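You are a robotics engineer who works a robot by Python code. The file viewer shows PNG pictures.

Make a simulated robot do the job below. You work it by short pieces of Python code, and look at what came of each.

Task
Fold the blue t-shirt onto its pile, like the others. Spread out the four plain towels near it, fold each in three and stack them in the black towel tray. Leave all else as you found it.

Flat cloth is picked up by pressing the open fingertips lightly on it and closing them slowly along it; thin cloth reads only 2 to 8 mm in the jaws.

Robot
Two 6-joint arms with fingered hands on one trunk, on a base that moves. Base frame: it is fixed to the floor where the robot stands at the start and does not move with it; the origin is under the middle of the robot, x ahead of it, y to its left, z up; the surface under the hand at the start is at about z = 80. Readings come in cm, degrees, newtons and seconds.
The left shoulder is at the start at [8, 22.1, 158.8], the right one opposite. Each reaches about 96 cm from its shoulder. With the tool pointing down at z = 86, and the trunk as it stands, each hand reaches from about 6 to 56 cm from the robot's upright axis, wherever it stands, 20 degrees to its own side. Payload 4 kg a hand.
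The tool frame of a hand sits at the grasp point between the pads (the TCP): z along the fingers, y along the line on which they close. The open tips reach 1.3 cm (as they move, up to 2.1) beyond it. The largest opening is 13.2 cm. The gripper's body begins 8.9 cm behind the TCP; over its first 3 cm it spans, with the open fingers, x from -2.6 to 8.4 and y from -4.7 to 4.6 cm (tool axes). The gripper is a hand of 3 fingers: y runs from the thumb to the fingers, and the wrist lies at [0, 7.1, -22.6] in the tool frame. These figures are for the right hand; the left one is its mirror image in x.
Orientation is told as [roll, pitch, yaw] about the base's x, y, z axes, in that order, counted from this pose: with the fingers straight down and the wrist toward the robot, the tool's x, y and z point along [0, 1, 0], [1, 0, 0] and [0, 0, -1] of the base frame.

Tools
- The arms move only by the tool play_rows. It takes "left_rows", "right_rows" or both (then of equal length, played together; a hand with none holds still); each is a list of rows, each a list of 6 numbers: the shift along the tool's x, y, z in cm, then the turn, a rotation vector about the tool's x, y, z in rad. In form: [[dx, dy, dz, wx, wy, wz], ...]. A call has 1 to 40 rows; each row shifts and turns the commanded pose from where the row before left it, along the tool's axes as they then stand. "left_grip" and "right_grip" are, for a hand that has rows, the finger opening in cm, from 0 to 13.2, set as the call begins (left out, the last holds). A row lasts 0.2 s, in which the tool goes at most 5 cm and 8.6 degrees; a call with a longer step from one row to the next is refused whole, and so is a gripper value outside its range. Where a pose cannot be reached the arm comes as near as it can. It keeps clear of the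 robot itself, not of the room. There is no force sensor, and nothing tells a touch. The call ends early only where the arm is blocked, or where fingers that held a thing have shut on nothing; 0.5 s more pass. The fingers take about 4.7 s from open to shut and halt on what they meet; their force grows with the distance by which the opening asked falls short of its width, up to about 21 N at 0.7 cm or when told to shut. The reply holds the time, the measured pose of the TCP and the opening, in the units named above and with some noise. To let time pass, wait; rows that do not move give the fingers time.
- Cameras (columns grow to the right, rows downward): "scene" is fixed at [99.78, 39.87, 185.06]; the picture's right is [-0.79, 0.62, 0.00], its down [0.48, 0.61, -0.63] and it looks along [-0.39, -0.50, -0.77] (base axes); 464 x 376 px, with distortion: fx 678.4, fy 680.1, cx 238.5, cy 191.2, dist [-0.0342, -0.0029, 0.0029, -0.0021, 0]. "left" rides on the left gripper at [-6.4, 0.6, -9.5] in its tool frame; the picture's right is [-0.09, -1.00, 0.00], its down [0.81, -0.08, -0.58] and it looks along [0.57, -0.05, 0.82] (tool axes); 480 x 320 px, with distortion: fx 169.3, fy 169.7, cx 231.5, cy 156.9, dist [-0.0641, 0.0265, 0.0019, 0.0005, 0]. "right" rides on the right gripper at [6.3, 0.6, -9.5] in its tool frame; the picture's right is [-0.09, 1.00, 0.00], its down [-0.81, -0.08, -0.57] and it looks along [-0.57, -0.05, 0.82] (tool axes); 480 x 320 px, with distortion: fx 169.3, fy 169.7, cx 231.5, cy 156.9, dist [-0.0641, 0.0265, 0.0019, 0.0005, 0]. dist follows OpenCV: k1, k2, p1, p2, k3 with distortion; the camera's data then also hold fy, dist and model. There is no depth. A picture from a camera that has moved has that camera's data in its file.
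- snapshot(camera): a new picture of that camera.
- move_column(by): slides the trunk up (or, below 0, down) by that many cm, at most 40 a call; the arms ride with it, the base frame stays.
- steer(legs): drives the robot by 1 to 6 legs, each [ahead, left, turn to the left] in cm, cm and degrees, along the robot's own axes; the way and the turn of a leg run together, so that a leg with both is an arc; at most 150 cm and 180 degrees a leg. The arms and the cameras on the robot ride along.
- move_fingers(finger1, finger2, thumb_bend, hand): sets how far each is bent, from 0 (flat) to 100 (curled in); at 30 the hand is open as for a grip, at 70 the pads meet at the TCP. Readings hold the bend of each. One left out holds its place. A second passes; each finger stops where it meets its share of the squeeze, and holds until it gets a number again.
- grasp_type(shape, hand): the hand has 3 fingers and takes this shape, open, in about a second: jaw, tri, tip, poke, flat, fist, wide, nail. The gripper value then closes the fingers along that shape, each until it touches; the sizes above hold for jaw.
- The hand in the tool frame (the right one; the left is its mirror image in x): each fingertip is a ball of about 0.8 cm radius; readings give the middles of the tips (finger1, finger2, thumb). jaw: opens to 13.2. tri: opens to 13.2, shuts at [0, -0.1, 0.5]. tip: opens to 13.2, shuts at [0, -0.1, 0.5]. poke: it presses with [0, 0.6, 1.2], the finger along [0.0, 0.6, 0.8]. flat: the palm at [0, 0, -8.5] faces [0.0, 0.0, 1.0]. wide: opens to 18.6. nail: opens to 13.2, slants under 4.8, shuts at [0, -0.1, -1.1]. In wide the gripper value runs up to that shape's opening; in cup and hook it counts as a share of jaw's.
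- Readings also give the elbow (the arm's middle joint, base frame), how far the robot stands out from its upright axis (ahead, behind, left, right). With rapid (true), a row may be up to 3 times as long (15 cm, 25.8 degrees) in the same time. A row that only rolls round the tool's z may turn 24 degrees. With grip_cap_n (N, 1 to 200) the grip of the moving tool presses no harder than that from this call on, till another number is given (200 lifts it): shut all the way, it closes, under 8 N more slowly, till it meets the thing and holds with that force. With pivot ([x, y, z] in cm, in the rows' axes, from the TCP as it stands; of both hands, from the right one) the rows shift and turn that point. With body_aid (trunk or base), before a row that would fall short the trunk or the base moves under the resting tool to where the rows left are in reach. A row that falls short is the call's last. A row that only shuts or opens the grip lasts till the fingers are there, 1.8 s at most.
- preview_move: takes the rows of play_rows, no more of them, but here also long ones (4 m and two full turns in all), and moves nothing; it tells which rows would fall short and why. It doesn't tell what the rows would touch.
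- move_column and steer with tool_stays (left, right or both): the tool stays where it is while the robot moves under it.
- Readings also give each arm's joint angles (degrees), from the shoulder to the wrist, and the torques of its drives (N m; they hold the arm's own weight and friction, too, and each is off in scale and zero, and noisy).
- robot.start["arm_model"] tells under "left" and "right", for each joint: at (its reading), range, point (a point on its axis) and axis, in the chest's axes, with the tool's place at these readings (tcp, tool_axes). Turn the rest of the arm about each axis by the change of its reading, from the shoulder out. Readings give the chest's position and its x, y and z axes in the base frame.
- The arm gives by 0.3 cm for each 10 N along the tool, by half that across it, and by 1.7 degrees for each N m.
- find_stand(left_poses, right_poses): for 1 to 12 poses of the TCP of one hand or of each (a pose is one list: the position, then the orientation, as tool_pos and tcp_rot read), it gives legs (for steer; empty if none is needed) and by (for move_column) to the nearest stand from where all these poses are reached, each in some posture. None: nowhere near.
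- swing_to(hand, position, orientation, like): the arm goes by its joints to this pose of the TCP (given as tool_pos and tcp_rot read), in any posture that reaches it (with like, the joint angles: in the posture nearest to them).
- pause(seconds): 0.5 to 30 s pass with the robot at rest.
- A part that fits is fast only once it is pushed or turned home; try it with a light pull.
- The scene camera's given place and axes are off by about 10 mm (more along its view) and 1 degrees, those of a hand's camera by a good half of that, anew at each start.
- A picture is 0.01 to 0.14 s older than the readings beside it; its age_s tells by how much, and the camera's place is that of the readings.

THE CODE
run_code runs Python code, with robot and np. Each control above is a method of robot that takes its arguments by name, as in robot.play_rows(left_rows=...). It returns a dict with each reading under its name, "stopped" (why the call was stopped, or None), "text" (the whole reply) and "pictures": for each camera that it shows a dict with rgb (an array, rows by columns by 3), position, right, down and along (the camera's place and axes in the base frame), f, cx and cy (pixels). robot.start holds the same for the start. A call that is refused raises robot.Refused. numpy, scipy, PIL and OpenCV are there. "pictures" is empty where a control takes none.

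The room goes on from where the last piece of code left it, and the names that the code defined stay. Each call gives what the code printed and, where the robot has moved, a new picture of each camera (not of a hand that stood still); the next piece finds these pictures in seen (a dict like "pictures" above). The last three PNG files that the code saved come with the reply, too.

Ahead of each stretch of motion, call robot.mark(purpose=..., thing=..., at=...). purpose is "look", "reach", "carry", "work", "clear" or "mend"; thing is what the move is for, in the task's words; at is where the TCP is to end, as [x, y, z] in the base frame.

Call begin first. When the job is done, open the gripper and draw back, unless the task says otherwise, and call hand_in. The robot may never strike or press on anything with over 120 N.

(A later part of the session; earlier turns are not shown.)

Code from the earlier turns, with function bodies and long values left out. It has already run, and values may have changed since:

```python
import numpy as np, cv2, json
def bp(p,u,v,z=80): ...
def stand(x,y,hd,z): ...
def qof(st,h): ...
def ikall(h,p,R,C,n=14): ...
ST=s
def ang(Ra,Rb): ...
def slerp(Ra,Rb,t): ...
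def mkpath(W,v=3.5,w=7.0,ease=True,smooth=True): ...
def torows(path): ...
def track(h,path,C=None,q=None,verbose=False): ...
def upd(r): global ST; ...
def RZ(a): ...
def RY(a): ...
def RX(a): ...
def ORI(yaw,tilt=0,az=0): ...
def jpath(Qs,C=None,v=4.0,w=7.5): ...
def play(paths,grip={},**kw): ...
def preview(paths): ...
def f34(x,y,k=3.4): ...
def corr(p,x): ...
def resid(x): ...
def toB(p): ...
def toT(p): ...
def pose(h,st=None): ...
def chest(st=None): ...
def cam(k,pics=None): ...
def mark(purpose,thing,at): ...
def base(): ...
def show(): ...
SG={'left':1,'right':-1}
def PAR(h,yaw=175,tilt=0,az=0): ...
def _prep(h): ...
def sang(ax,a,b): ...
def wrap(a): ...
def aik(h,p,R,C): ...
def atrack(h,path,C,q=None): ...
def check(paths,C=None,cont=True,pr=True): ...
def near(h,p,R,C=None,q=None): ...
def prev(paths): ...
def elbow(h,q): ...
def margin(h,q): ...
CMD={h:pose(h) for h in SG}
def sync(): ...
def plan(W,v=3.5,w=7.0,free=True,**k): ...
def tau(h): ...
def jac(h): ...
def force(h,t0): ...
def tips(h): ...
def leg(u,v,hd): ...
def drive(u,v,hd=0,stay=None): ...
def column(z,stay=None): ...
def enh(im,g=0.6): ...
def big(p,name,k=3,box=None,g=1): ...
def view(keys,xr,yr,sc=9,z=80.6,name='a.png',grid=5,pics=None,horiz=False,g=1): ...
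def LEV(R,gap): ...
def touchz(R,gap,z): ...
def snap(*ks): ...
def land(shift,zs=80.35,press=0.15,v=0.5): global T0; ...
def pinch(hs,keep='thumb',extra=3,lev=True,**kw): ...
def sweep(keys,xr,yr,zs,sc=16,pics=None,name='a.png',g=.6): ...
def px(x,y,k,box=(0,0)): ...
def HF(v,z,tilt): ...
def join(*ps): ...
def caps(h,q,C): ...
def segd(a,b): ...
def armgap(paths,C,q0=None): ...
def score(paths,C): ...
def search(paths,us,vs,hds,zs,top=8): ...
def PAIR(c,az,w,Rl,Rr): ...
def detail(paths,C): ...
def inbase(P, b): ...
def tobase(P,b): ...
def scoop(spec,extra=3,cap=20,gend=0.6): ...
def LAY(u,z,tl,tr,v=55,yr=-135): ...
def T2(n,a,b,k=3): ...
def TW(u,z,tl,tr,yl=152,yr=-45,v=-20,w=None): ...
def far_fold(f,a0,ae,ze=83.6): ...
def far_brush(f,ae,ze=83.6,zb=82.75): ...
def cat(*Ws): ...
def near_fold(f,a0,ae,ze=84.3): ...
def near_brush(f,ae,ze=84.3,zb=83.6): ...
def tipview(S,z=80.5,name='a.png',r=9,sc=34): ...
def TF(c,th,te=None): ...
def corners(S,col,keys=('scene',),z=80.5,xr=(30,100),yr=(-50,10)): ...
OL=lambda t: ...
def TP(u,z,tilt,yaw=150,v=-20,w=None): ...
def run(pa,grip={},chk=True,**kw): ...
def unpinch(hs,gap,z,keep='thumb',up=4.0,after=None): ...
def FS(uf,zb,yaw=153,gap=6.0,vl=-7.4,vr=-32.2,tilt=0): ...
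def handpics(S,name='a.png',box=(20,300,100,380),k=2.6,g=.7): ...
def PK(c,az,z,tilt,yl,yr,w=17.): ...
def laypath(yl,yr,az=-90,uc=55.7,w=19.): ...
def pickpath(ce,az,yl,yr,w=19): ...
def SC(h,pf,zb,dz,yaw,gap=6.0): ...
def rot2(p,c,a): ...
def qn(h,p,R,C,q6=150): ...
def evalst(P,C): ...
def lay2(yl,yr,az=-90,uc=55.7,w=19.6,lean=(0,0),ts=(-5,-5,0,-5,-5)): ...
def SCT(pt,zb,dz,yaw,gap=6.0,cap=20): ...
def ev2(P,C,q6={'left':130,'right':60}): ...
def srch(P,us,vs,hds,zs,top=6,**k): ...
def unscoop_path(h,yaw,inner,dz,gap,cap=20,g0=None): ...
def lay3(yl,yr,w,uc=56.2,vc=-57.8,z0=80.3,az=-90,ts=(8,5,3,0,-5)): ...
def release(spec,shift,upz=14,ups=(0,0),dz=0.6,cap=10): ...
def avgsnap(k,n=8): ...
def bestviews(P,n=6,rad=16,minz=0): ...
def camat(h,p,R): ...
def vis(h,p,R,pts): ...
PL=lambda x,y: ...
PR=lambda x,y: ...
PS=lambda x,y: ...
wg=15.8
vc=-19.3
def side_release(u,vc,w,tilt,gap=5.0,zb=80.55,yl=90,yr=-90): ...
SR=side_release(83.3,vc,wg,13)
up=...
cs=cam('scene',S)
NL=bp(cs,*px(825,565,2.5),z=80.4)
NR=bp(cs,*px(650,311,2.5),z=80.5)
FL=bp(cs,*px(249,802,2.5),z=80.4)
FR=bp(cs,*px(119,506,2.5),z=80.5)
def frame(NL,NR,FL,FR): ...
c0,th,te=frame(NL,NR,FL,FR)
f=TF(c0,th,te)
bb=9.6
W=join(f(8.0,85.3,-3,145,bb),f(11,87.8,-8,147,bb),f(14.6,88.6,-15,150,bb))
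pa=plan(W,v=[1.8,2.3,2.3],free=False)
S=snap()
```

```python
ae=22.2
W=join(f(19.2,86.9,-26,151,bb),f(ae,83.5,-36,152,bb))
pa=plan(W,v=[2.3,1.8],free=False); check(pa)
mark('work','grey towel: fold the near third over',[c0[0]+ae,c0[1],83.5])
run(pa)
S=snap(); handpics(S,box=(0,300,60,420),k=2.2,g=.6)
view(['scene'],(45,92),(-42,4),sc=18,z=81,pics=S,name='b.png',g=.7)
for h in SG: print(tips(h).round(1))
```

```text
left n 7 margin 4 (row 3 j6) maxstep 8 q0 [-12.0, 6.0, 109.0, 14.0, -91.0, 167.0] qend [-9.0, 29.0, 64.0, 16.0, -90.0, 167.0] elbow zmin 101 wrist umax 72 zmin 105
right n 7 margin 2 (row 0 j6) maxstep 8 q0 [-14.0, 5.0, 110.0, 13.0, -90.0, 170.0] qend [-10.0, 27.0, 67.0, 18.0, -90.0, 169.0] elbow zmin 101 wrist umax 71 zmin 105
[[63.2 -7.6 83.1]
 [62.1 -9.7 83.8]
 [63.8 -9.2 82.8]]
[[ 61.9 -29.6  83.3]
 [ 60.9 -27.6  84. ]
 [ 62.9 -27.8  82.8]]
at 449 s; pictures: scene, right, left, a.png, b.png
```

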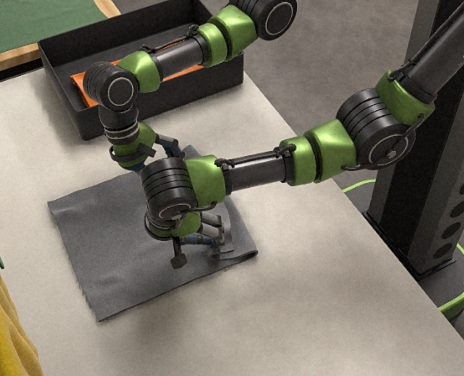

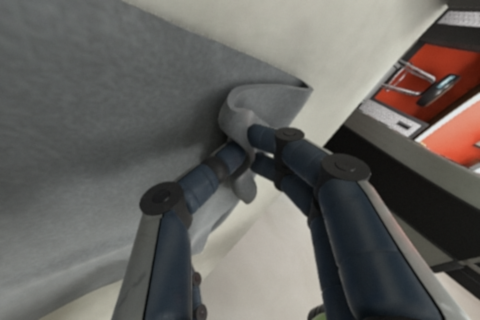

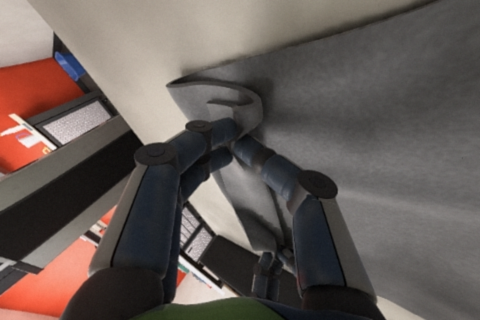

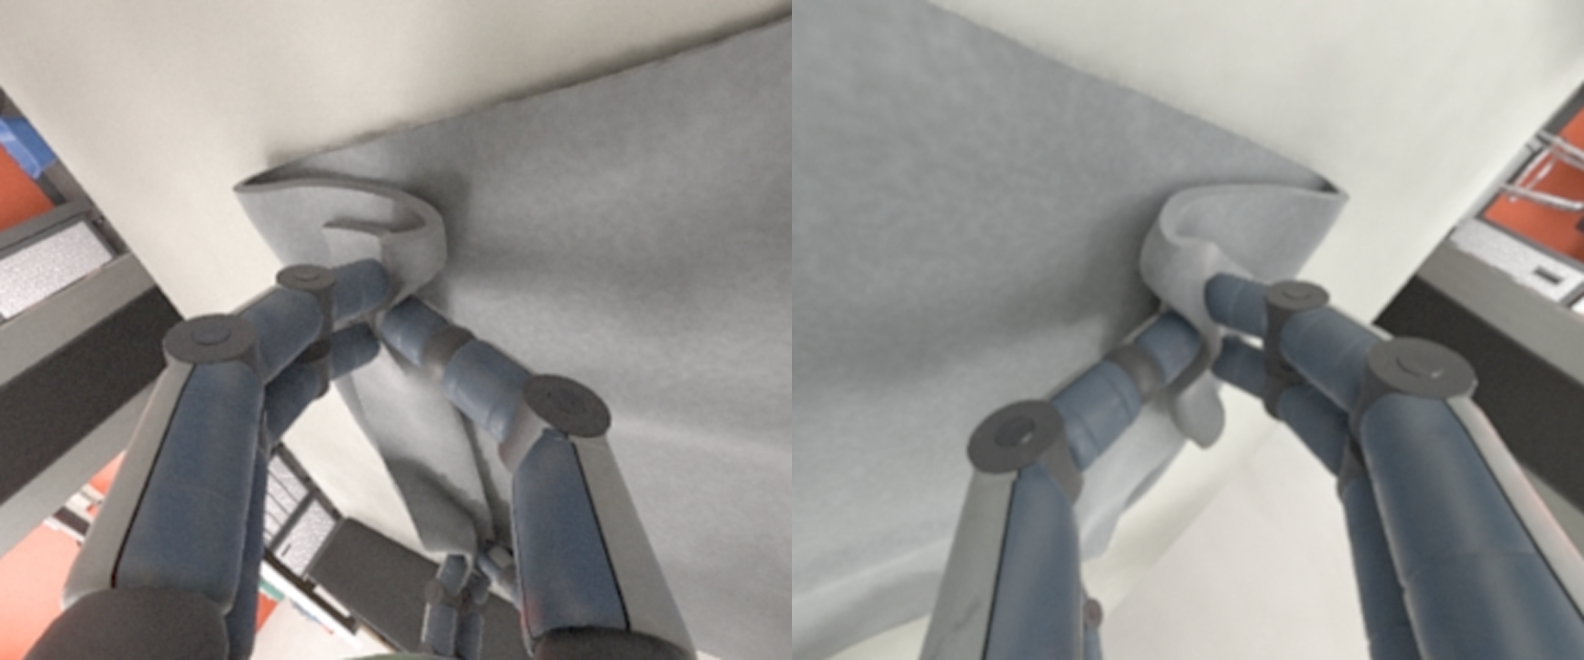

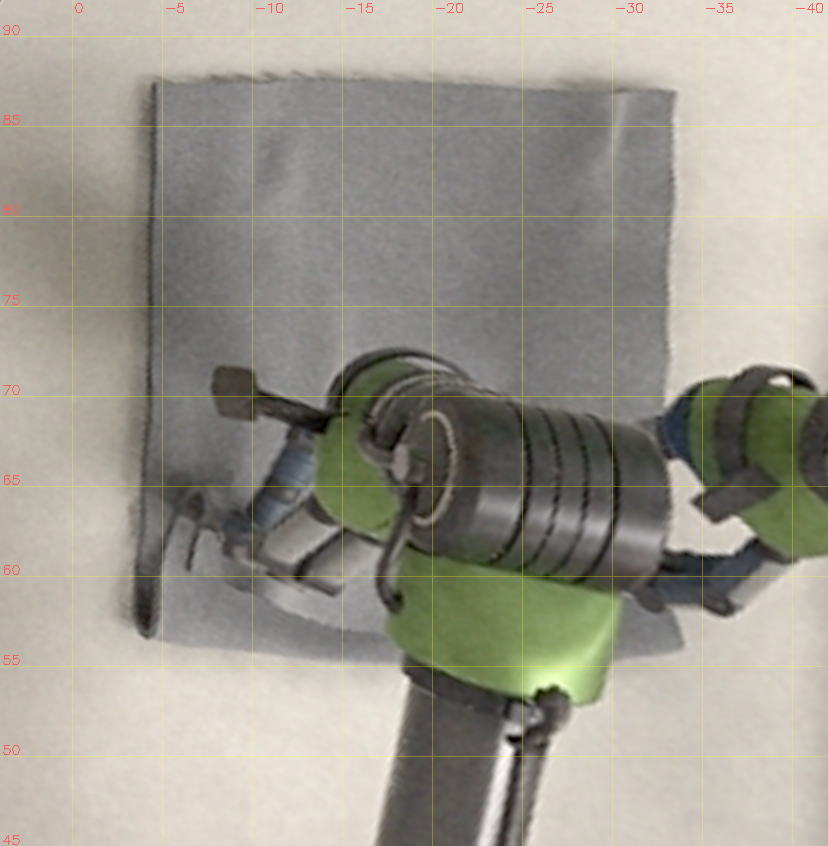

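```python
def BR(f,a,zb,tilt,gap,bf,yaw,tip='fingers'):
    P=f(a,zb+0.8,tilt,yaw,bf); loc=np.array([0,gap/2+.8,.55]) if tip=='fingers' else np.array([0,-gap/2-.85,.45])
    return {h:(P[h][0]-P[h][1]@loc,P[h][1]) for h in P}
W=join(BR(f,20.6,82.7,-20,1.6,10.5,152),BR(f,19.5,81.75,-3,3.4,11.2,152),BR(f,21.5,81.5,0,4,11.5,153),BR(f,26,81.45,0,4,12,154),BR(f,30.3,81.4,0,4,12.5,154),BR(f,32.5,85,0,4,12.5,156))
pa=plan(W,v=[1.0,1.0,1.2,1.5,1.5,2],w=6,free=False); check(pa)
mark('work','grey towel: let go and smooth the hem',pa['left'][-1][0]*.5+pa['right'][-1][0]*.5)
run(pa,{'left':4,'right':4})
S=snap(); handpics(S,box=(0,300,60,420),k=2.2,g=.6); big(S['scene'],'s.png',2.5)
view(['left','right'],(50,90),(-40,2),sc=17,z=81,pics=S,name='b.png',g=.7,horiz=True)
```

```text
left n 18 margin 5 (row 0 j6) maxstep 6 q0 [-9.0, 29.0, 65.0, 16.0, -90.0, 167.0] qend [-8.0, 26.0, 76.0, 12.0, -63.0, 162.0] elbow zmin 101 wrist umax 72 zmin 105
right n 18 margin 3 (row 0 j6) maxstep 6 q0 [-10.0, 27.0, 67.0, 18.0, -90.0, 169.0] qend [-9.0, 24.0, 79.0, 11.0, -64.0, 164.0] elbow zmin 101 wrist umax 71 zmin 105
at 453 s; pictures: scene, right, left, a.png, s.png, b.png
```

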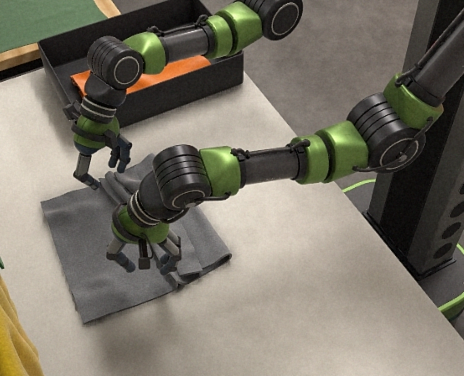

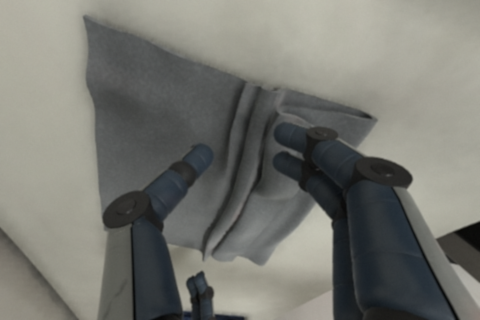

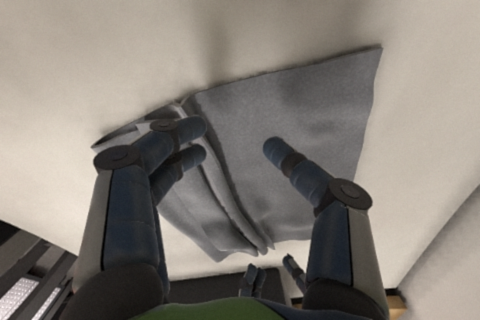

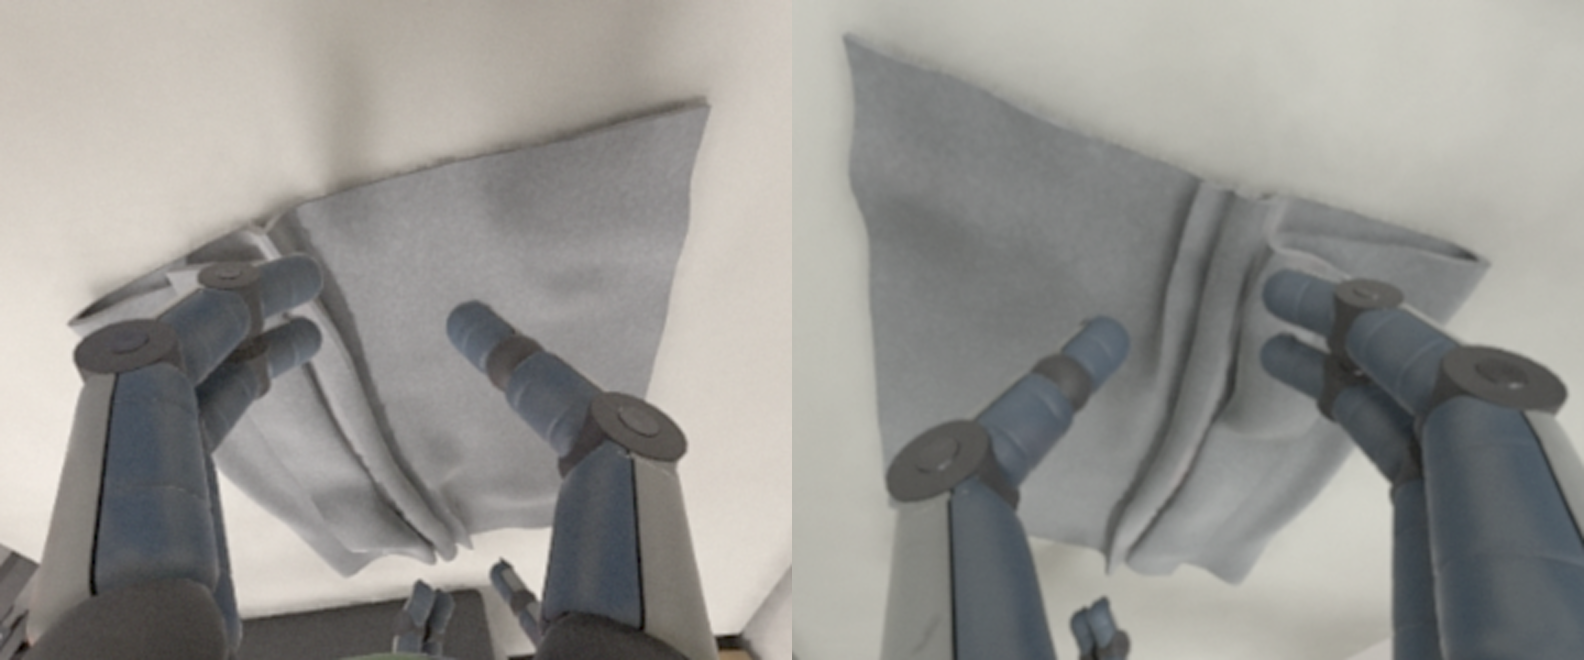

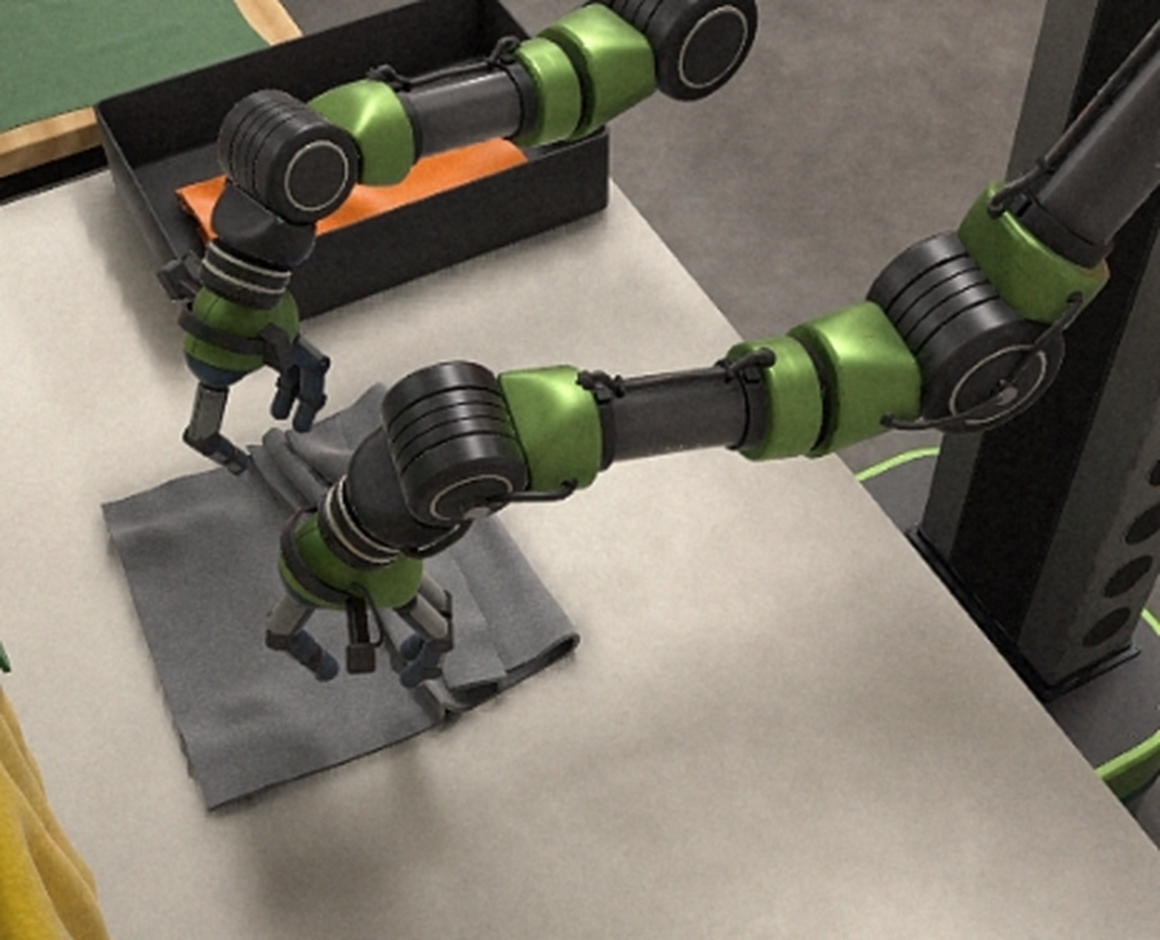

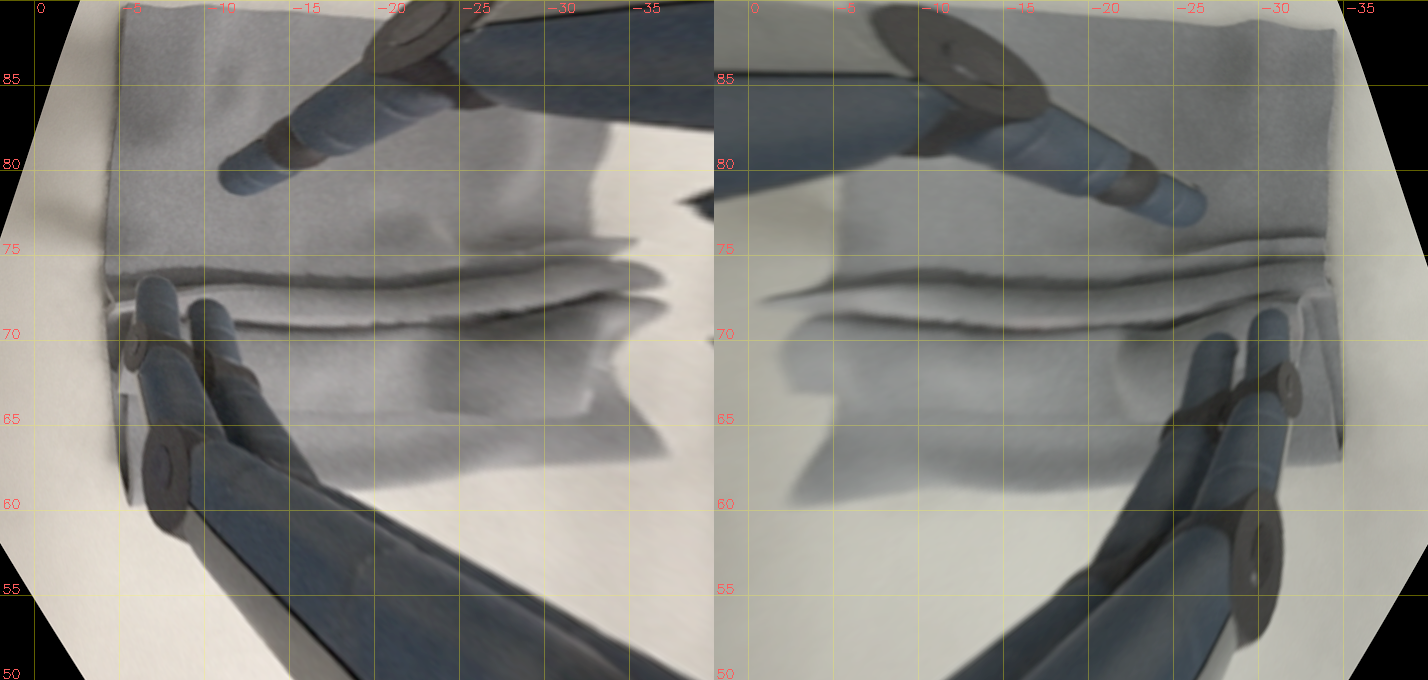

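```python
def FP(h,uv,zb,tilt,gap,yaw):
    R=ORI(SG[h]*yaw,tilt,0); return (np.array([uv[0],uv[1],zb+0.8])-R@[0,gap/2+.8,.55],R)
pl,pr=(67.8,-7.6),(68.3,-29.6)
W={'left':[FP('left',(69,-7.4),83.6,10,4,152),FP('left',pl,81.35,14,4,152)],'right':[FP('right',(69.3,-29.8),83.6,10,4,152),FP('right',pr,81.35,14,4,152)]}
pa=plan(W,v=[2,0.8],free=False); check(pa)
mark('mend','grey towel: pull the rucks out',[65,-18.6,82])
T0={h:tau(h) for h in SG}
run(pa)
for h in SG: print(tips(h).round(1),force(h,T0[h]))
W={'left':[FP('left',(pl[0]-5,-7.3),81.35,14,4,150)],'right':[FP('right',(pr[0]-8,-29.8),81.35,14,4,150)]}
run(plan(W,v=1.4,free=False))
S=snap(); handpics(S,box=(0,300,60,420),k=2.2,g=.6); big(S['scene'],'s.png',2.5)
view(['scene'],(48,92),(-40,2),sc=18,z=80.6,pics=S,name='b.png',g=.7)
```

```text
left n 8 margin 10 (row 0 j6) maxstep 6 q0 [-8.0, 26.0, 76.0, 12.0, -63.0, 162.0] qend [-11.0, 7.0, 93.0, 12.0, -49.0, 157.0] elbow zmin 101 wrist umax 70 zmin 104
right n 8 margin 8 (row 0 j6) maxstep 4 q0 [-9.0, 24.0, 79.0, 11.0, -64.0, 164.0] qend [-13.0, 8.0, 92.0, 10.0, -48.0, 160.0] elbow zmin 102 wrist umax 69 zmin 104
[[ 68.6  -6.6  82.4]
 [ 67.4  -8.6  82.2]
 [ 72.8 -10.2  83.7]] [11.4 -2.3 -2.7]
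[[ 68.9 -30.8  82.4]
 [ 67.9 -28.6  82.2]
 [ 73.4 -27.   83.6]] [ 9.9  3.4 -2.5]
at 457 s; pictures: scene, right, left, a.png, s.png, b.png
```

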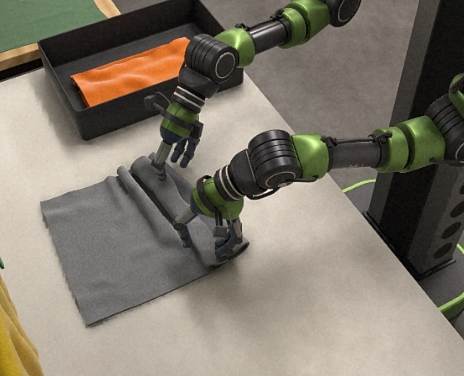

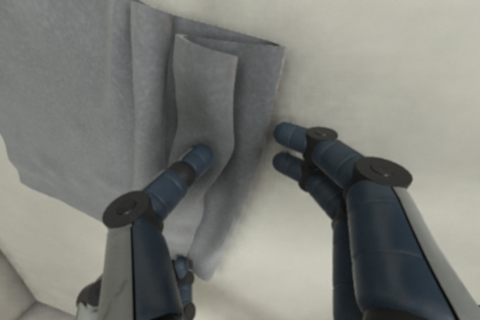

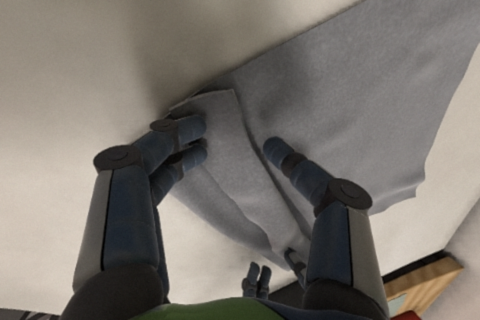

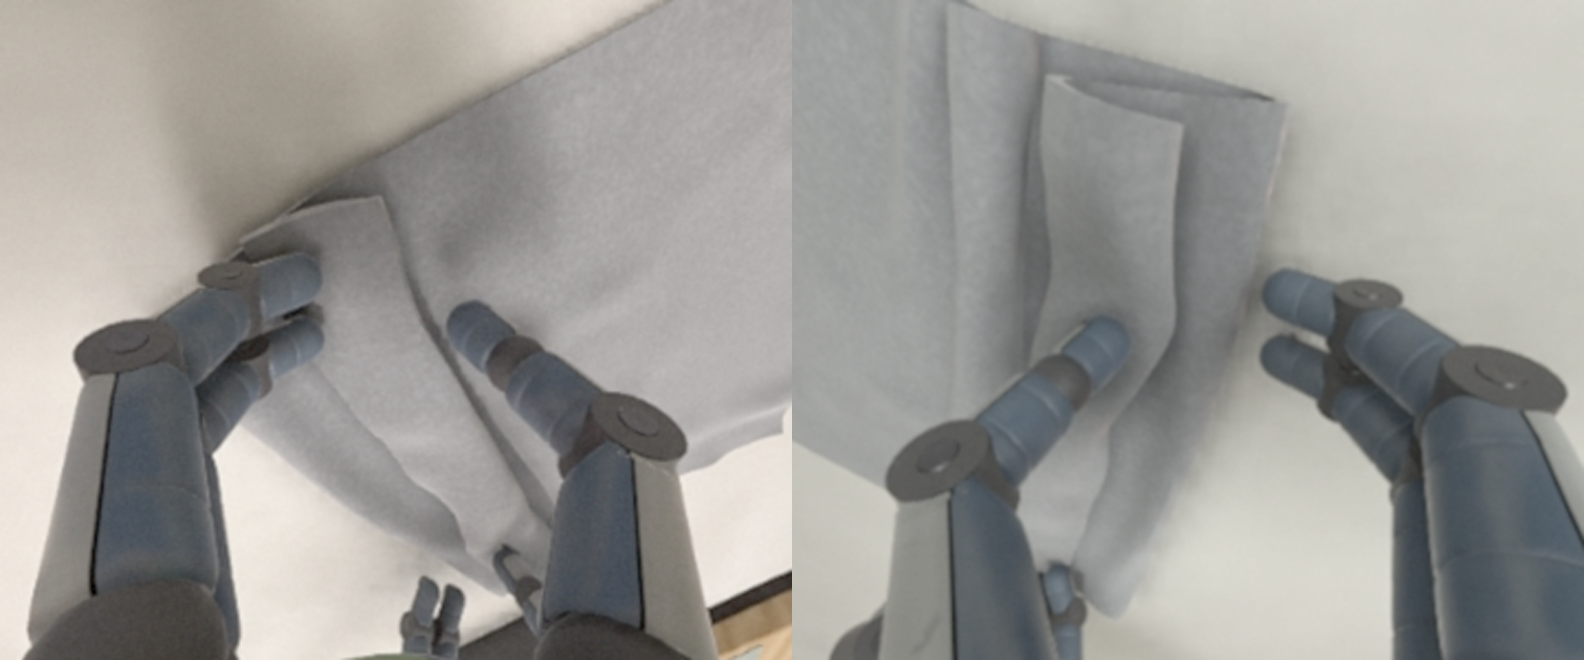

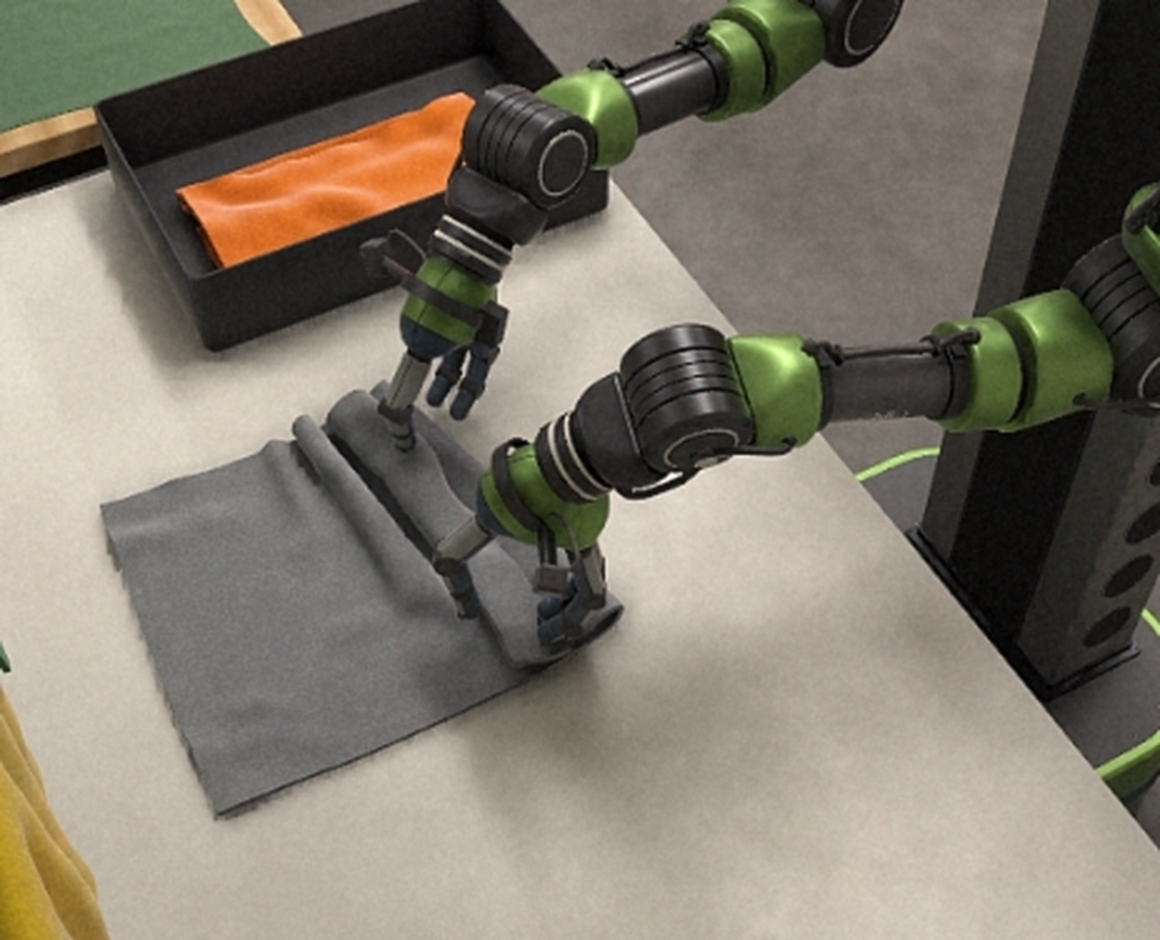

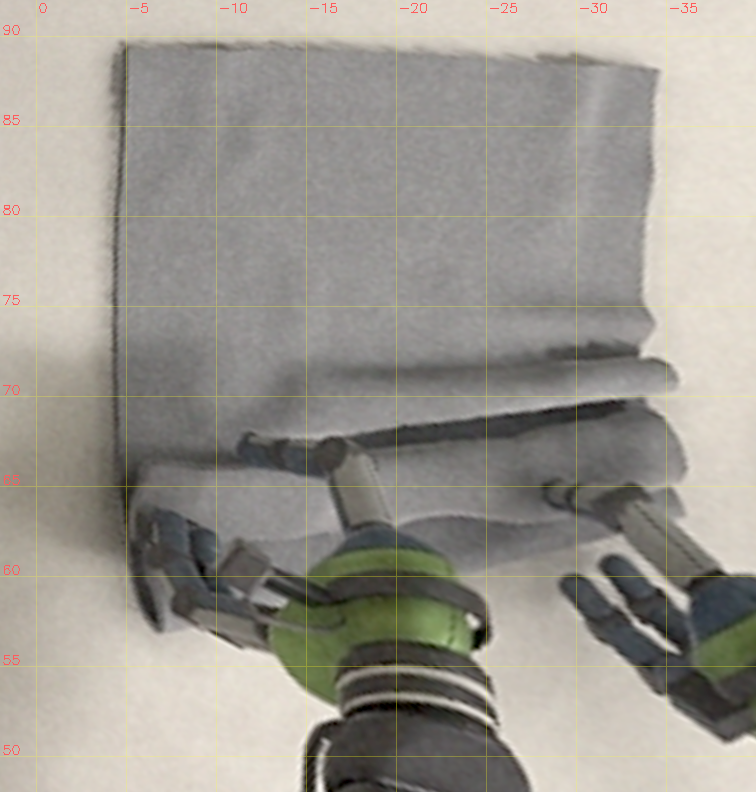

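```python
def TPo(h,uv,zb,tilt,gap,yaw):
    R=ORI(SG[h]*yaw,tilt,0); return (np.array([uv[0],uv[1],zb+0.8])-R@[0,-gap/2-.85,.45],R)
W={'right':[TPo('right',(66.2,-29.0),83.0,3,4,148),TPo('right',(66.4,-29.8),81.0,-4,4,148)]}
T0={h:tau(h) for h in SG}
mark('mend','grey towel: pull the rucks out',[57,-31.5,82.3])
run(plan(W,v=[1.5,0.7],free=False))
print(tips('right').round(1),force('right',T0['right']))
W={'right':[TPo('right',(59.4,-29.6),81.0,-4,4,148)]}
run(plan(W,v=1.4,free=False))
S=snap(); big(S['scene'],'s.png',2.5)
view(['scene'],(48,92),(-40,2),sc=18,z=80.6,pics=S,name='b.png',g=.7)
```

```text
[[ 62.3 -33.8  82.2]
 [ 61.2 -31.8  82.3]
 [ 66.5 -29.8  82.1]] [-6.3 -0.4  4.2]
at 461 s; pictures: scene, right, s.png, b.png
```

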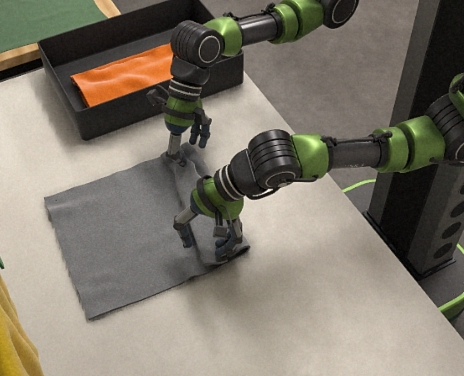

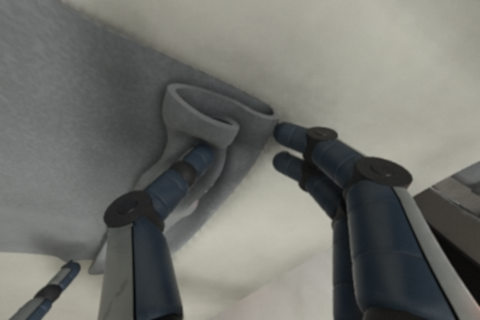

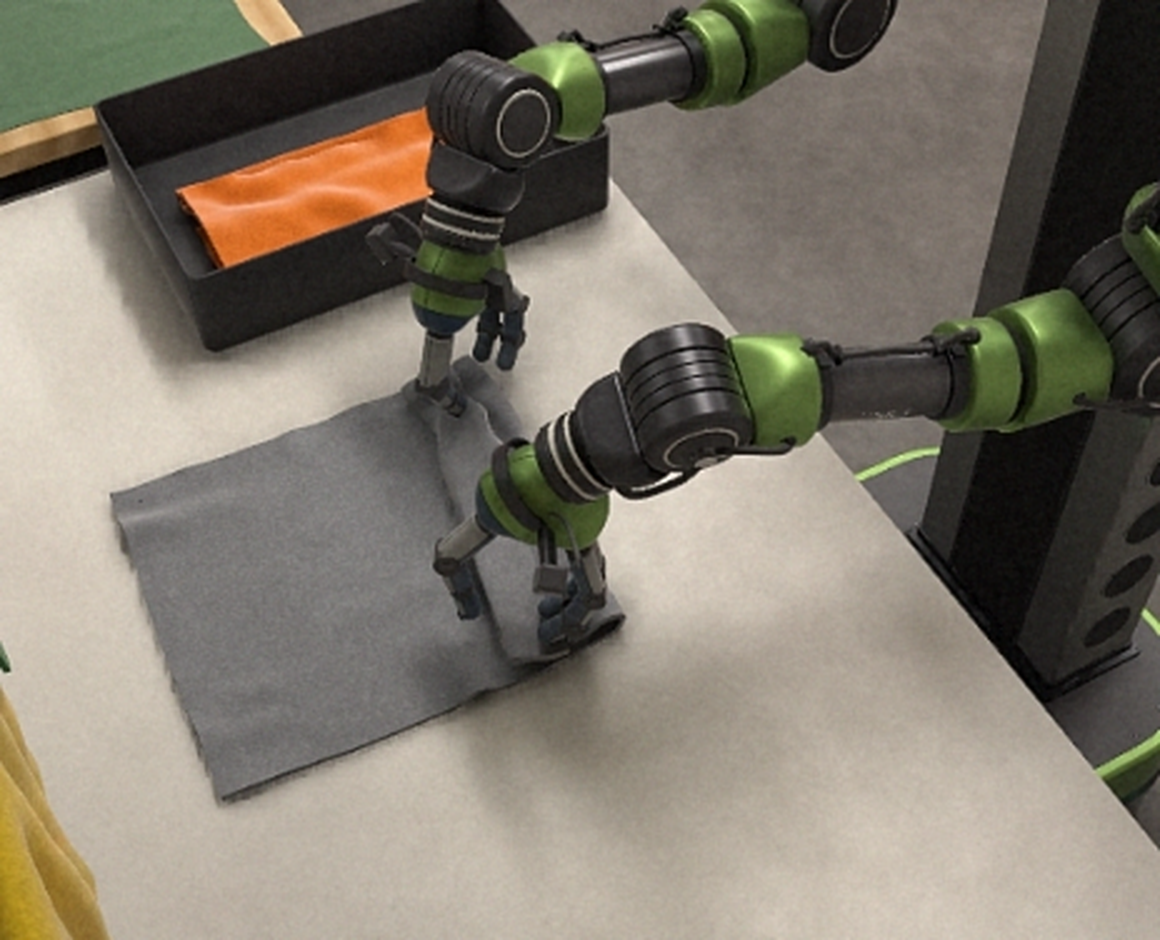

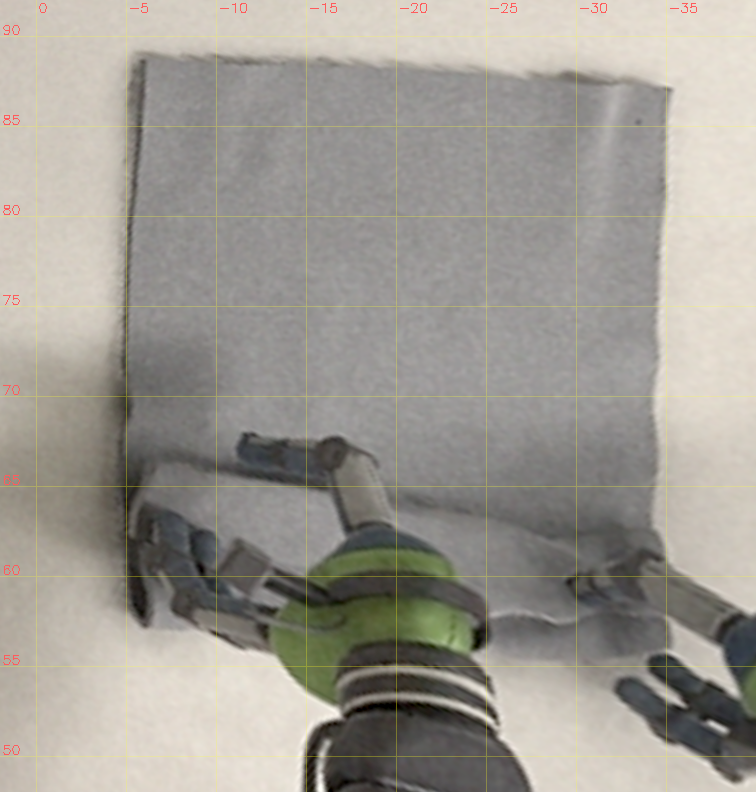

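```python
def zpath(yl,yr,w,t1,t2,uc=56.):
    return join(*[PK((uc,v),-90,z,t,yl,yr,w) for v,z,t in [(-62,121,t1),(-66,113.5,t2),(-57,105,t2/3),(-48,97.5,-5),(-56,92.5,-10),(-62.5,86,-15)]])
for t1,t2 in [(40,25),(30,20),(20,10)]:
    print(t1,t2); o=srch(zpath(167,-12,21.5,t1,t2),(10,14,18,22),(-26,-30,-34,-38),(-30,-40,-50),(148,152,156,160),top=6)
P=join(PK((73,-19.8),-3,85,0,167,-12,21.5),PK((73,-19.8),-3,81.6,0,167,-12,21.5))
print('pinch'); o=srch(P,(14,18,22,25),(-22,-26,-30,-34),(0,-10,10),(148,152,156),top=10)
```

```text
40 25
[(-99, -99, 10, -26, -30, 148), (-99, -99, 10, -26, -30, 152), (-99, -99, 10, -26, -30, 156), (-99, -99, 10, -26, -30, 160), (-24.1, -99.0, 10, -26, -40, 148), (-99, -99, 10, -26, -40, 152)]
30 20
[(-99, -99, 10, -26, -30, 148), (-99, -99, 10, -26, -30, 152), (-99, -99, 10, -26, -30, 156), (-99, -99, 10, -26, -30, 160), (-26.1, -99.0, 10, -26, -40, 148), (-99, -99, 10, -26, -40, 152)]
20 10
[(-99, -99, 10, -26, -30, 148), (-99, -99, 10, -26, -30, 152), (-99, -99, 10, -26, -30, 156), (-99, -99, 10, -26, -30, 160), (-25.8, -99.0, 10, -26, -40, 148), (-99, -99, 10, -26, -40, 152)]
pinch
[(13.5, 8.7, 25, -34, 10, 156), (10.5, 8.7, 22, -30, 10, 156), (10.1, 8.7, 25, -30, 10, 156), (9.7, 8.7, 25, -34, 0, 152), (9.1, 8.7, 22, -30, 0, 152), (8.4, 8.7, 25, -26, 0, 156), (8.2, 8.7, 22, -26, 10, 156), (7.9, 8.7, 18, -30, 10, 152), (7.6, 8.7, 25, -26, -10, 152), (7.5, 8.7, 22, -34, 10, 152)]
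at 461 s; pictures: none, as the robot has not moved
```

```python
def tab(P,C,q6={'left':130,'right':60}):
    for i in range(len(P['left'])):
        s=''
        for h in P:
            q=qn(h,*P[h][i],C,q6[h]); s+=f"  {h[0]} "+('--' if q is None else f"{q.round(0).astype(int).tolist()} m{margin(h,q).min():.0f}")
        print((P['left'][i][0]*.5+P['right'][i][0]*.5).round(1),s)
for st in [(22,-30,-40,152),(22,-30,-40,160),(14,-30,-40,156),(10,-34,-40,152)]:
    print(st); tab(zpath(167,-12,21.5,30,20),stand(*st))
```

```text
(22, -30, -40, 152)
[ 56. -62. 121.]   l [-6, 10, 125, 49, -81, 138] m22  r [-31, 10, 141, 18, -144, 106] m-29
[ 56.  -66.  113.5]   l [-13, 13, 111, 40, -78, 137] m35  r [-16, 3, 133, 29, -133, 98] m-18
[ 56. -57. 105.]   l [-9, 5, 111, 35, -85, 132] m30  r [-22, -6, 126, 38, -117, 102] m-2
[ 56.  -48.   97.5]   l [-4, -2, 109, 30, -88, 126] m27  r [-30, -12, 116, 46, -99, 103] m16
[ 56.  -56.   92.5]   l [-14, 8, 89, 24, -79, 131] m36  r [-13, -8, 102, 50, -106, 86] m9
[ 56.  -62.5  86. ]   l [-19, 22, 59, 21, -65, 131] m41  r [-2, 1, 81, 49, -108, 70] m7
(22, -30, -40, 160)
[ 56. -62. 121.]   l [-6, 3, 117, 52, -72, 127] m30  r [-31, -1, 136, 13, -128, 99] m-13
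[ 56.  -66.  113.5]   l [-13, 9, 103, 43, -69, 128] m44  r [-16, -4, 125, 24, -120, 89] m-5
[ 56. -57. 105.]   l [-9, 2, 101, 37, -74, 124] m41  r [-22, -10, 116, 35, -105, 93] m10
[ 56.  -48.   97.5]   l [-4, -3, 96, 31, -76, 119] m31  r [-30, -12, 103, 45, -90, 93] m15
[ 56.  -56.   92.5]   l [-14, 10, 73, 26, -66, 124] m48  r [-13, -6, 87, 48, -97, 75] m18
[ 56.  -62.5  86. ]   l [-19, 33, 25, 28, -45, 120] m7  r [-2, 6, 60, 46, -97, 58] m18
(14, -30, -40, 156)
[ 56. -62. 121.]   l [2, 14, 110, 56, -80, 127] m35  r [-32, 14, 125, 14, -132, 102] m-17
[ 56.  -66.  113.5]   l [-5, 18, 96, 46, -76, 125] m39  r [-21, 10, 117, 25, -123, 96] m-8
[ 56. -57. 105.]   l [-1, 11, 96, 40, -82, 121] m33  r [-26, 3, 109, 36, -108, 100] m7
[ 56.  -48.   97.5]   l [3, 6, 92, 32, -85, 115] m30  r [-32, 0, 98, 45, -93, 99] m22
[ 56.  -56.   92.5]   l [-6, 17, 70, 27, -73, 119] m42  r [-18, 4, 83, 49, -97, 83] m18
[ 56.  -62.5  86. ]   l --  r [-8, 15, 56, 49, -96, 65] m19
(10, -34, -40, 152)
[ 56. -62. 121.]   l [9, 19, 112, 60, -88, 128] m27  r [-39, 23, 120, 14, -135, 109] m-20
[ 56.  -66.  113.5]   l [2, 21, 100, 50, -84, 125] m31  r [-28, 17, 115, 25, -125, 104] m-10
[ 56. -57. 105.]   l [6, 14, 99, 42, -91, 120] m24  r [-32, 9, 108, 36, -109, 109] m6
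[ 56.  -48.   97.5]   l [11, 8, 96, 34, -94, 112] m21  r [-38, 6, 98, 44, -93, 108] m22
[ 56.  -56.   92.5]   l [0, 17, 77, 28, -82, 116] m33  r [-25, 8, 86, 50, -96, 92] m19
[ 56.  -62.5  86. ]   l [-6, 31, 43, 25, -65, 116] m25  r [-15, 15, 63, 52, -95, 75] m20
at 461 s; pictures: none, as the robot has not moved
```

```python
txt=robot.start['text']; i=txt.find('trunk'); 
import re
print([txt[m.start()-80:m.end()+120] for m in re.finditer('column|trunk',txt)][:4])
print([k for k in ST if 'pict' not in k])
def PZ(v,z,t,sk,yl=167,yr=-12,w=21.5,uc=56.):
    P=PK((uc,v),-90,z,t,yl,yr,w); P['right']=(P['right'][0],RY(-sk)@P['right'][1]); return P
def zpath(t1,sk,t3=-10,**k):
    return join(*[PZ(v,z,t,s,**k) for v,z,t,s in [(-66,115,t1,sk),(-57,105,t1/2,sk/2),(-48,97.5,-5,0),(-56,92.5,t3/2,0),(-62.5,86,t3,0)]])
for t1,sk in [(0,0),(10,0),(0,10),(10,10),(20,10),(10,18)]:
    print(t1,sk); o=srch(zpath(t1,sk),(14,18,22,25),(-18,-24,-30,-36),(-30,-40,-50,-60),(148,152,156,160,164),top=5)
```

```text
['[-0.09, 14.19, 0.58, 6.47, -0.1, -0.56, -0.1]\nright_elbow: [23.5, -24.4, 124.5]\ntrunk travel left (down, up): [-84.0, 0.0]\nrobot x, y, heading: [0.03, 0.36, -0.1]\nstands out: [62.0, 29.0, 31.0, 34.0]\nchest']
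['stopped', 'text', 'time', 'left_tool_pos', 'left_tcp_rot', 'left_finger_gap', 'left_shape', 'left_bend', 'left_fingertips', 'left_joint angles', 'left_joint torques', 'left_elbow', 'right_tool_pos', 'right_tcp_rot', 'right_finger_gap', 'right_shape', 'right_bend', 'right_fingertips', 'right_joint angles', 'right_joint torques', 'right_elbow', 'trunk travel left (down, up)', 'robot x, y, heading', 'stands out', 'chest position', 'chest axes', 'arm_model', "left joints allow a turn about the tool's z of", "right joints allow a turn about the tool's z of"]
0 0
[(-0.7, 8.6, 18, -36, -50, 164), (-1.5, 8.7, 18, -36, -40, 164), (-1.9, 8.6, 14, -36, -60, 160), (-2.7, 8.6, 14, -36, -50, 160), (-2.8, 8.6, 22, -36, -60, 164)]
10 0
[(1.2, 8.6, 18, -36, -50, 164), (0.8, 8.7, 18, -36, -40, 164), (-0.5, 8.7, 22, -36, -40, 164), (-0.5, 8.7, 22, -36, -50, 164), (-0.5, 8.6, 22, -36, -60, 164)]
0 10
[(5.2, 8.7, 18, -36, -50, 164), (4.8, 8.7, 18, -36, -40, 164), (3.1, 8.7, 14, -36, -50, 160), (2.9, 8.7, 22, -36, -50, 164), (2.9, 8.7, 22, -36, -60, 164)]
10 10
[(8.9, 8.7, 18, -36, -50, 164), (7.9, 8.7, 22, -36, -40, 164), (7.3, 8.7, 22, -36, -50, 164), (7.1, 8.7, 25, -36, -40, 164), (5.7, 8.7, 25, -36, -30, 164)]
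20 10
[(13.2, 8.7, 22, -36, -40, 164), (13.2, 8.7, 25, -36, -40, 164), (12.8, 8.7, 18, -36, -50, 164), (10.9, 8.7, 22, -36, -50, 164), (8.1, 8.7, 22, -30, -50, 164)]
10 18
[(15.7, 8.7, 18, -36, -50, 164), (13.7, 8.7, 22, -36, -40, 164), (13.3, 8.7, 25, -36, -40, 164), (11.9, 8.7, 14, -36, -50, 160), (11.8, 8.7, 14, -36, -40, 160)]
at 461 s; pictures: none, as the robot has not moved
```

```python
for t1,sk,yr_ in [(10,10,-12),(20,10,-12),(15,15,-12),(20,18,-12),(15,15,-22)]:
    print(t1,sk,yr_); o=srch(zpath(t1,sk,yr=yr_),(10,14,18,22),(-30,-33,-36,-39),(-30,-40,-50),(158.5,),top=6)
tab(zpath(15,15),stand(16,-35,-42,158.5))
P=join(PK((73,-19.8),-3,85,0,167,-12,21.5),PK((73,-19.8),-3,81.6,0,167,-12,21.5),PK((66,-20),-8,97,15,165,-14,21.5))
print('pinch'); o=srch(P,(18,22,25),(-22,-26,-30,-34),(0,-10,10),(148,152,158.5),top=10)
```

```text
10 10 -12
[(7.1, 8.6, 10, -39, -50, 158.5), (6.3, 8.7, 10, -39, -40, 158.5), (5.6, 8.7, 10, -36, -50, 158.5), (5.0, 8.7, 14, -39, -50, 158.5), (4.7, 8.7, 14, -39, -40, 158.5), (4.5, 8.7, 10, -36, -40, 158.5)]
20 10 -12
[(8.6, 8.6, 10, -39, -50, 158.5), (7.7, 8.7, 10, -39, -40, 158.5), (7.5, 8.7, 10, -36, -50, 158.5), (6.8, 8.7, 14, -39, -50, 158.5), (6.6, 8.7, 18, -39, -30, 158.5), (6.5, 8.7, 10, -33, -50, 158.5)]
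15 15 -12
[(12.2, 8.6, 10, -39, -50, 158.5), (11.6, 8.7, 10, -39, -40, 158.5), (10.8, 8.7, 14, -39, -30, 158.5), (10.7, 8.7, 10, -36, -50, 158.5), (10.5, 8.7, 14, -39, -40, 158.5), (10.5, 8.7, 14, -39, -50, 158.5)]
20 18 -12
[(16.2, 8.6, 10, -39, -50, 158.5), (15.8, 8.7, 10, -39, -40, 158.5), (15.2, 8.7, 14, -39, -40, 158.5), (14.9, 8.7, 10, -36, -50, 158.5), (14.9, 8.7, 14, -39, -50, 158.5), (14.1, 8.7, 18, -39, -50, 158.5)]
15 15 -22
[(18.7, 8.5, 10, -39, -50, 158.5), (18.3, 9.2, 10, -39, -40, 158.5), (17.4, 9.2, 14, -39, -40, 158.5), (17.2, 9.2, 10, -36, -50, 158.5), (17.2, 9.1, 14, -39, -50, 158.5), (15.9, 9.2, 18, -39, -50, 158.5)]
[ 56. -66. 115.]   l [-2, 12, 106, 43, -82, 128] m33  r [-23, -3, 128, 32, -108, 93] m7
[ 56. -57. 105.]   l [5, 2, 103, 42, -83, 116] m32  r [-34, -6, 114, 34, -95, 99] m20
[ 56.  -48.   97.5]   l [10, -2, 98, 33, -85, 109] m30  r [-41, -3, 96, 44, -85, 101] m30
[ 56.  -56.   92.5]   l [1, 6, 80, 33, -72, 112] m43  r [-29, 0, 85, 45, -88, 87] m27
[ 56.  -62.5  86. ]   l [-7, 21, 48, 31, -56, 112] m30  r [-17, 8, 62, 48, -88, 69] m27
pinch
[(7.7, 8.7, 25, -30, 10, 158.5), (5.4, 8.7, 25, -26, 10, 158.5), (0.3, 8.7, 22, -22, 10, 158.5), (0.1, 8.7, 25, -34, 10, 152), (-0.1, 8.7, 25, -34, 0, 152), (-0.8, 8.7, 22, -34, 10, 152), (-1.5, 8.7, 25, -22, 10, 158.5), (-2.3, 8.7, 25, -30, 0, 152), (-2.3, 8.7, 25, -30, 10, 152), (-2.7, 8.7, 22, -30, 0, 152)]
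at 461 s; pictures: none, as the robot has not moved
```

```python
cs=cam('scene',S)
FL=bp(cs,*px(223,797,2.5),z=80.4); FR=bp(cs,*px(111,493,2.5),z=80.5); print(FL.round(1),FR.round(1))
e=(FL-FR)[:2]; azg=np.degrees(np.arctan2(-e[0],e[1])); n_=np.array([np.cos(np.radians(azg)),np.sin(np.radians(azg))])
cP=(FL+FR)[:2]/2-14.9*n_; print(azg,cP)
ylp,yrp,wp=167,-17,21.5
P=join(PK(cP,azg,85,0,ylp,yrp,wp),PK(cP,azg,81.6,0,ylp,yrp,wp))
o=srch(P,(22,24,26),(-24,-27,-30),(0,5,10),(158.5,),top=10)
for st in [(18,-33,-42,158.5),(14,-35,-42,158.5),(14,-33,-48,158.5)]:
    print(st); tab(join(PZ(-64,120,20,18,yr=-24),PZ(-66,114.5,12,10,yr=-22),PZ(-48,97.5,-5,0,yr=-17),PZ(-62.5,86,-15,0,yr=-17)),stand(*st))
```

```text
[88.6 -6.1 80.4] [ 87.  -35.4  80.5]
-3.0995343402803583 [ 72.91232895 -19.93894284]
[(16.0, 8.9, 26, -30, 10, 158.5), (11.4, 8.9, 24, -27, 10, 158.5), (11.1, 8.9, 26, -27, 5, 158.5), (10.7, 8.9, 26, -27, 10, 158.5), (7.4, 8.9, 24, -30, 10, 158.5), (5.7, 8.9, 26, -30, 5, 158.5), (5.0, 8.9, 22, -24, 10, 158.5), (3.9, 8.9, 24, -24, 5, 158.5), (3.9, 8.9, 24, -24, 10, 158.5), (3.5, 8.9, 26, -24, 0, 158.5)]
(18, -33, -42, 158.5)
[ 56. -64. 120.]   l [-2, 10, 114, 46, -84, 132] m31  r [-25, -7, 139, 26, -103, 105] m8
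[ 56.  -66.  114.5]   l [-6, 13, 104, 39, -82, 131] m33  r [-18, -3, 128, 35, -108, 100] m7
[ 56.  -48.   97.5]   l [6, -3, 98, 33, -83, 113] m32  r [-38, -7, 100, 44, -85, 103] m25
[ 56.  -62.5  86. ]   l [-12, 26, 41, 26, -55, 119] m23  r [-11, 8, 61, 51, -91, 68] m24
(14, -35, -42, 158.5)
[ 56. -64. 120.]   l [4, 13, 111, 49, -87, 128] m28  r [-31, -2, 134, 23, -101, 108] m13
[ 56.  -66.  114.5]   l [-1, 15, 102, 42, -84, 127] m31  r [-23, 1, 123, 33, -105, 104] m10
[ 56.  -48.   97.5]   l [12, 1, 95, 34, -86, 108] m29  r [-42, -1, 94, 44, -82, 105] m33
[ 56.  -62.5  86. ]   l [-7, 28, 37, 27, -55, 113] m19  r [-16, 13, 54, 53, -86, 70] m29
(14, -33, -48, 158.5)
[ 56. -64. 120.]   l [9, 11, 113, 49, -87, 129] m28  r [-32, 2, 130, 26, -102, 105] m13
[ 56.  -66.  114.5]   l [4, 13, 103, 41, -84, 128] m31  r [-26, 6, 117, 34, -106, 101] m9
[ 56.  -48.   97.5]   l [17, -1, 96, 34, -85, 109] m30  r [-43, 3, 90, 44, -85, 102] m30
[ 56.  -62.5  86. ]   l [-1, 26, 41, 27, -56, 115] m23  r [-20, 20, 43, 52, -86, 65] m25
at 461 s; pictures: none, as the robot has not moved
```

```python
PH=PK(cP,azg,85.5,0,ylp,yrp,wp)
W={'left':[(CMD['left'][0]+[0.5,0,2.5],CMD['left'][1]),(PH['left'][0]+[-1,0,1.5],ORI(154))],'right':[(CMD['right'][0]+[0.5,0,3],CMD['right'][1]),(PH['right'][0]+[-1.5,0,2],ORI(-75))]}
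pa=plan(W,v=[1.8,3],w=8.3,free=False); check(pa)
PP={h:[pa[h][-1]] for h in pa}
for st in [(17,-23,3,138.15),(25,-27,7,138.15),(25,-27,7,148),(25,-27,7,158.5)]: print(st,ev2(PP,stand(*st)))
mark('reach','grey towel one-third line',[*cP,81.6])
run(pa,{'left':5.0,'right':5.0})
S=snap('scene'); view(['scene'],(48,92),(-40,2),sc=18,z=80.6,pics=S,name='b.png',g=.7)
```

```text
left n 13 margin 9 (row 13 j6) maxstep 3 q0 [-12.0, -0.0, 101.0, 13.0, -50.0, 156.0] qend [-10.0, 20.0, 85.0, 11.0, -67.0, 163.0] elbow zmin 101 wrist umax 66 zmin 104
right n 13 margin 10 (row 13 j5) maxstep 8 q0 [-10.0, -2.0, 106.0, 15.0, -71.0, 159.0] qend [-4.0, 30.0, 71.0, 41.0, -105.0, 89.0] elbow zmin 101 wrist umax 73 zmin 105
(17, -23, 3, 138.15) (7.1, 11.2)
(25, -27, 7, 138.15) (8.9, 11.2)
(25, -27, 7, 148) (18.9, 11.2)
(25, -27, 7, 158.5) (26.8, 11.3)
at 464 s; pictures: scene, right, left, b.png
```

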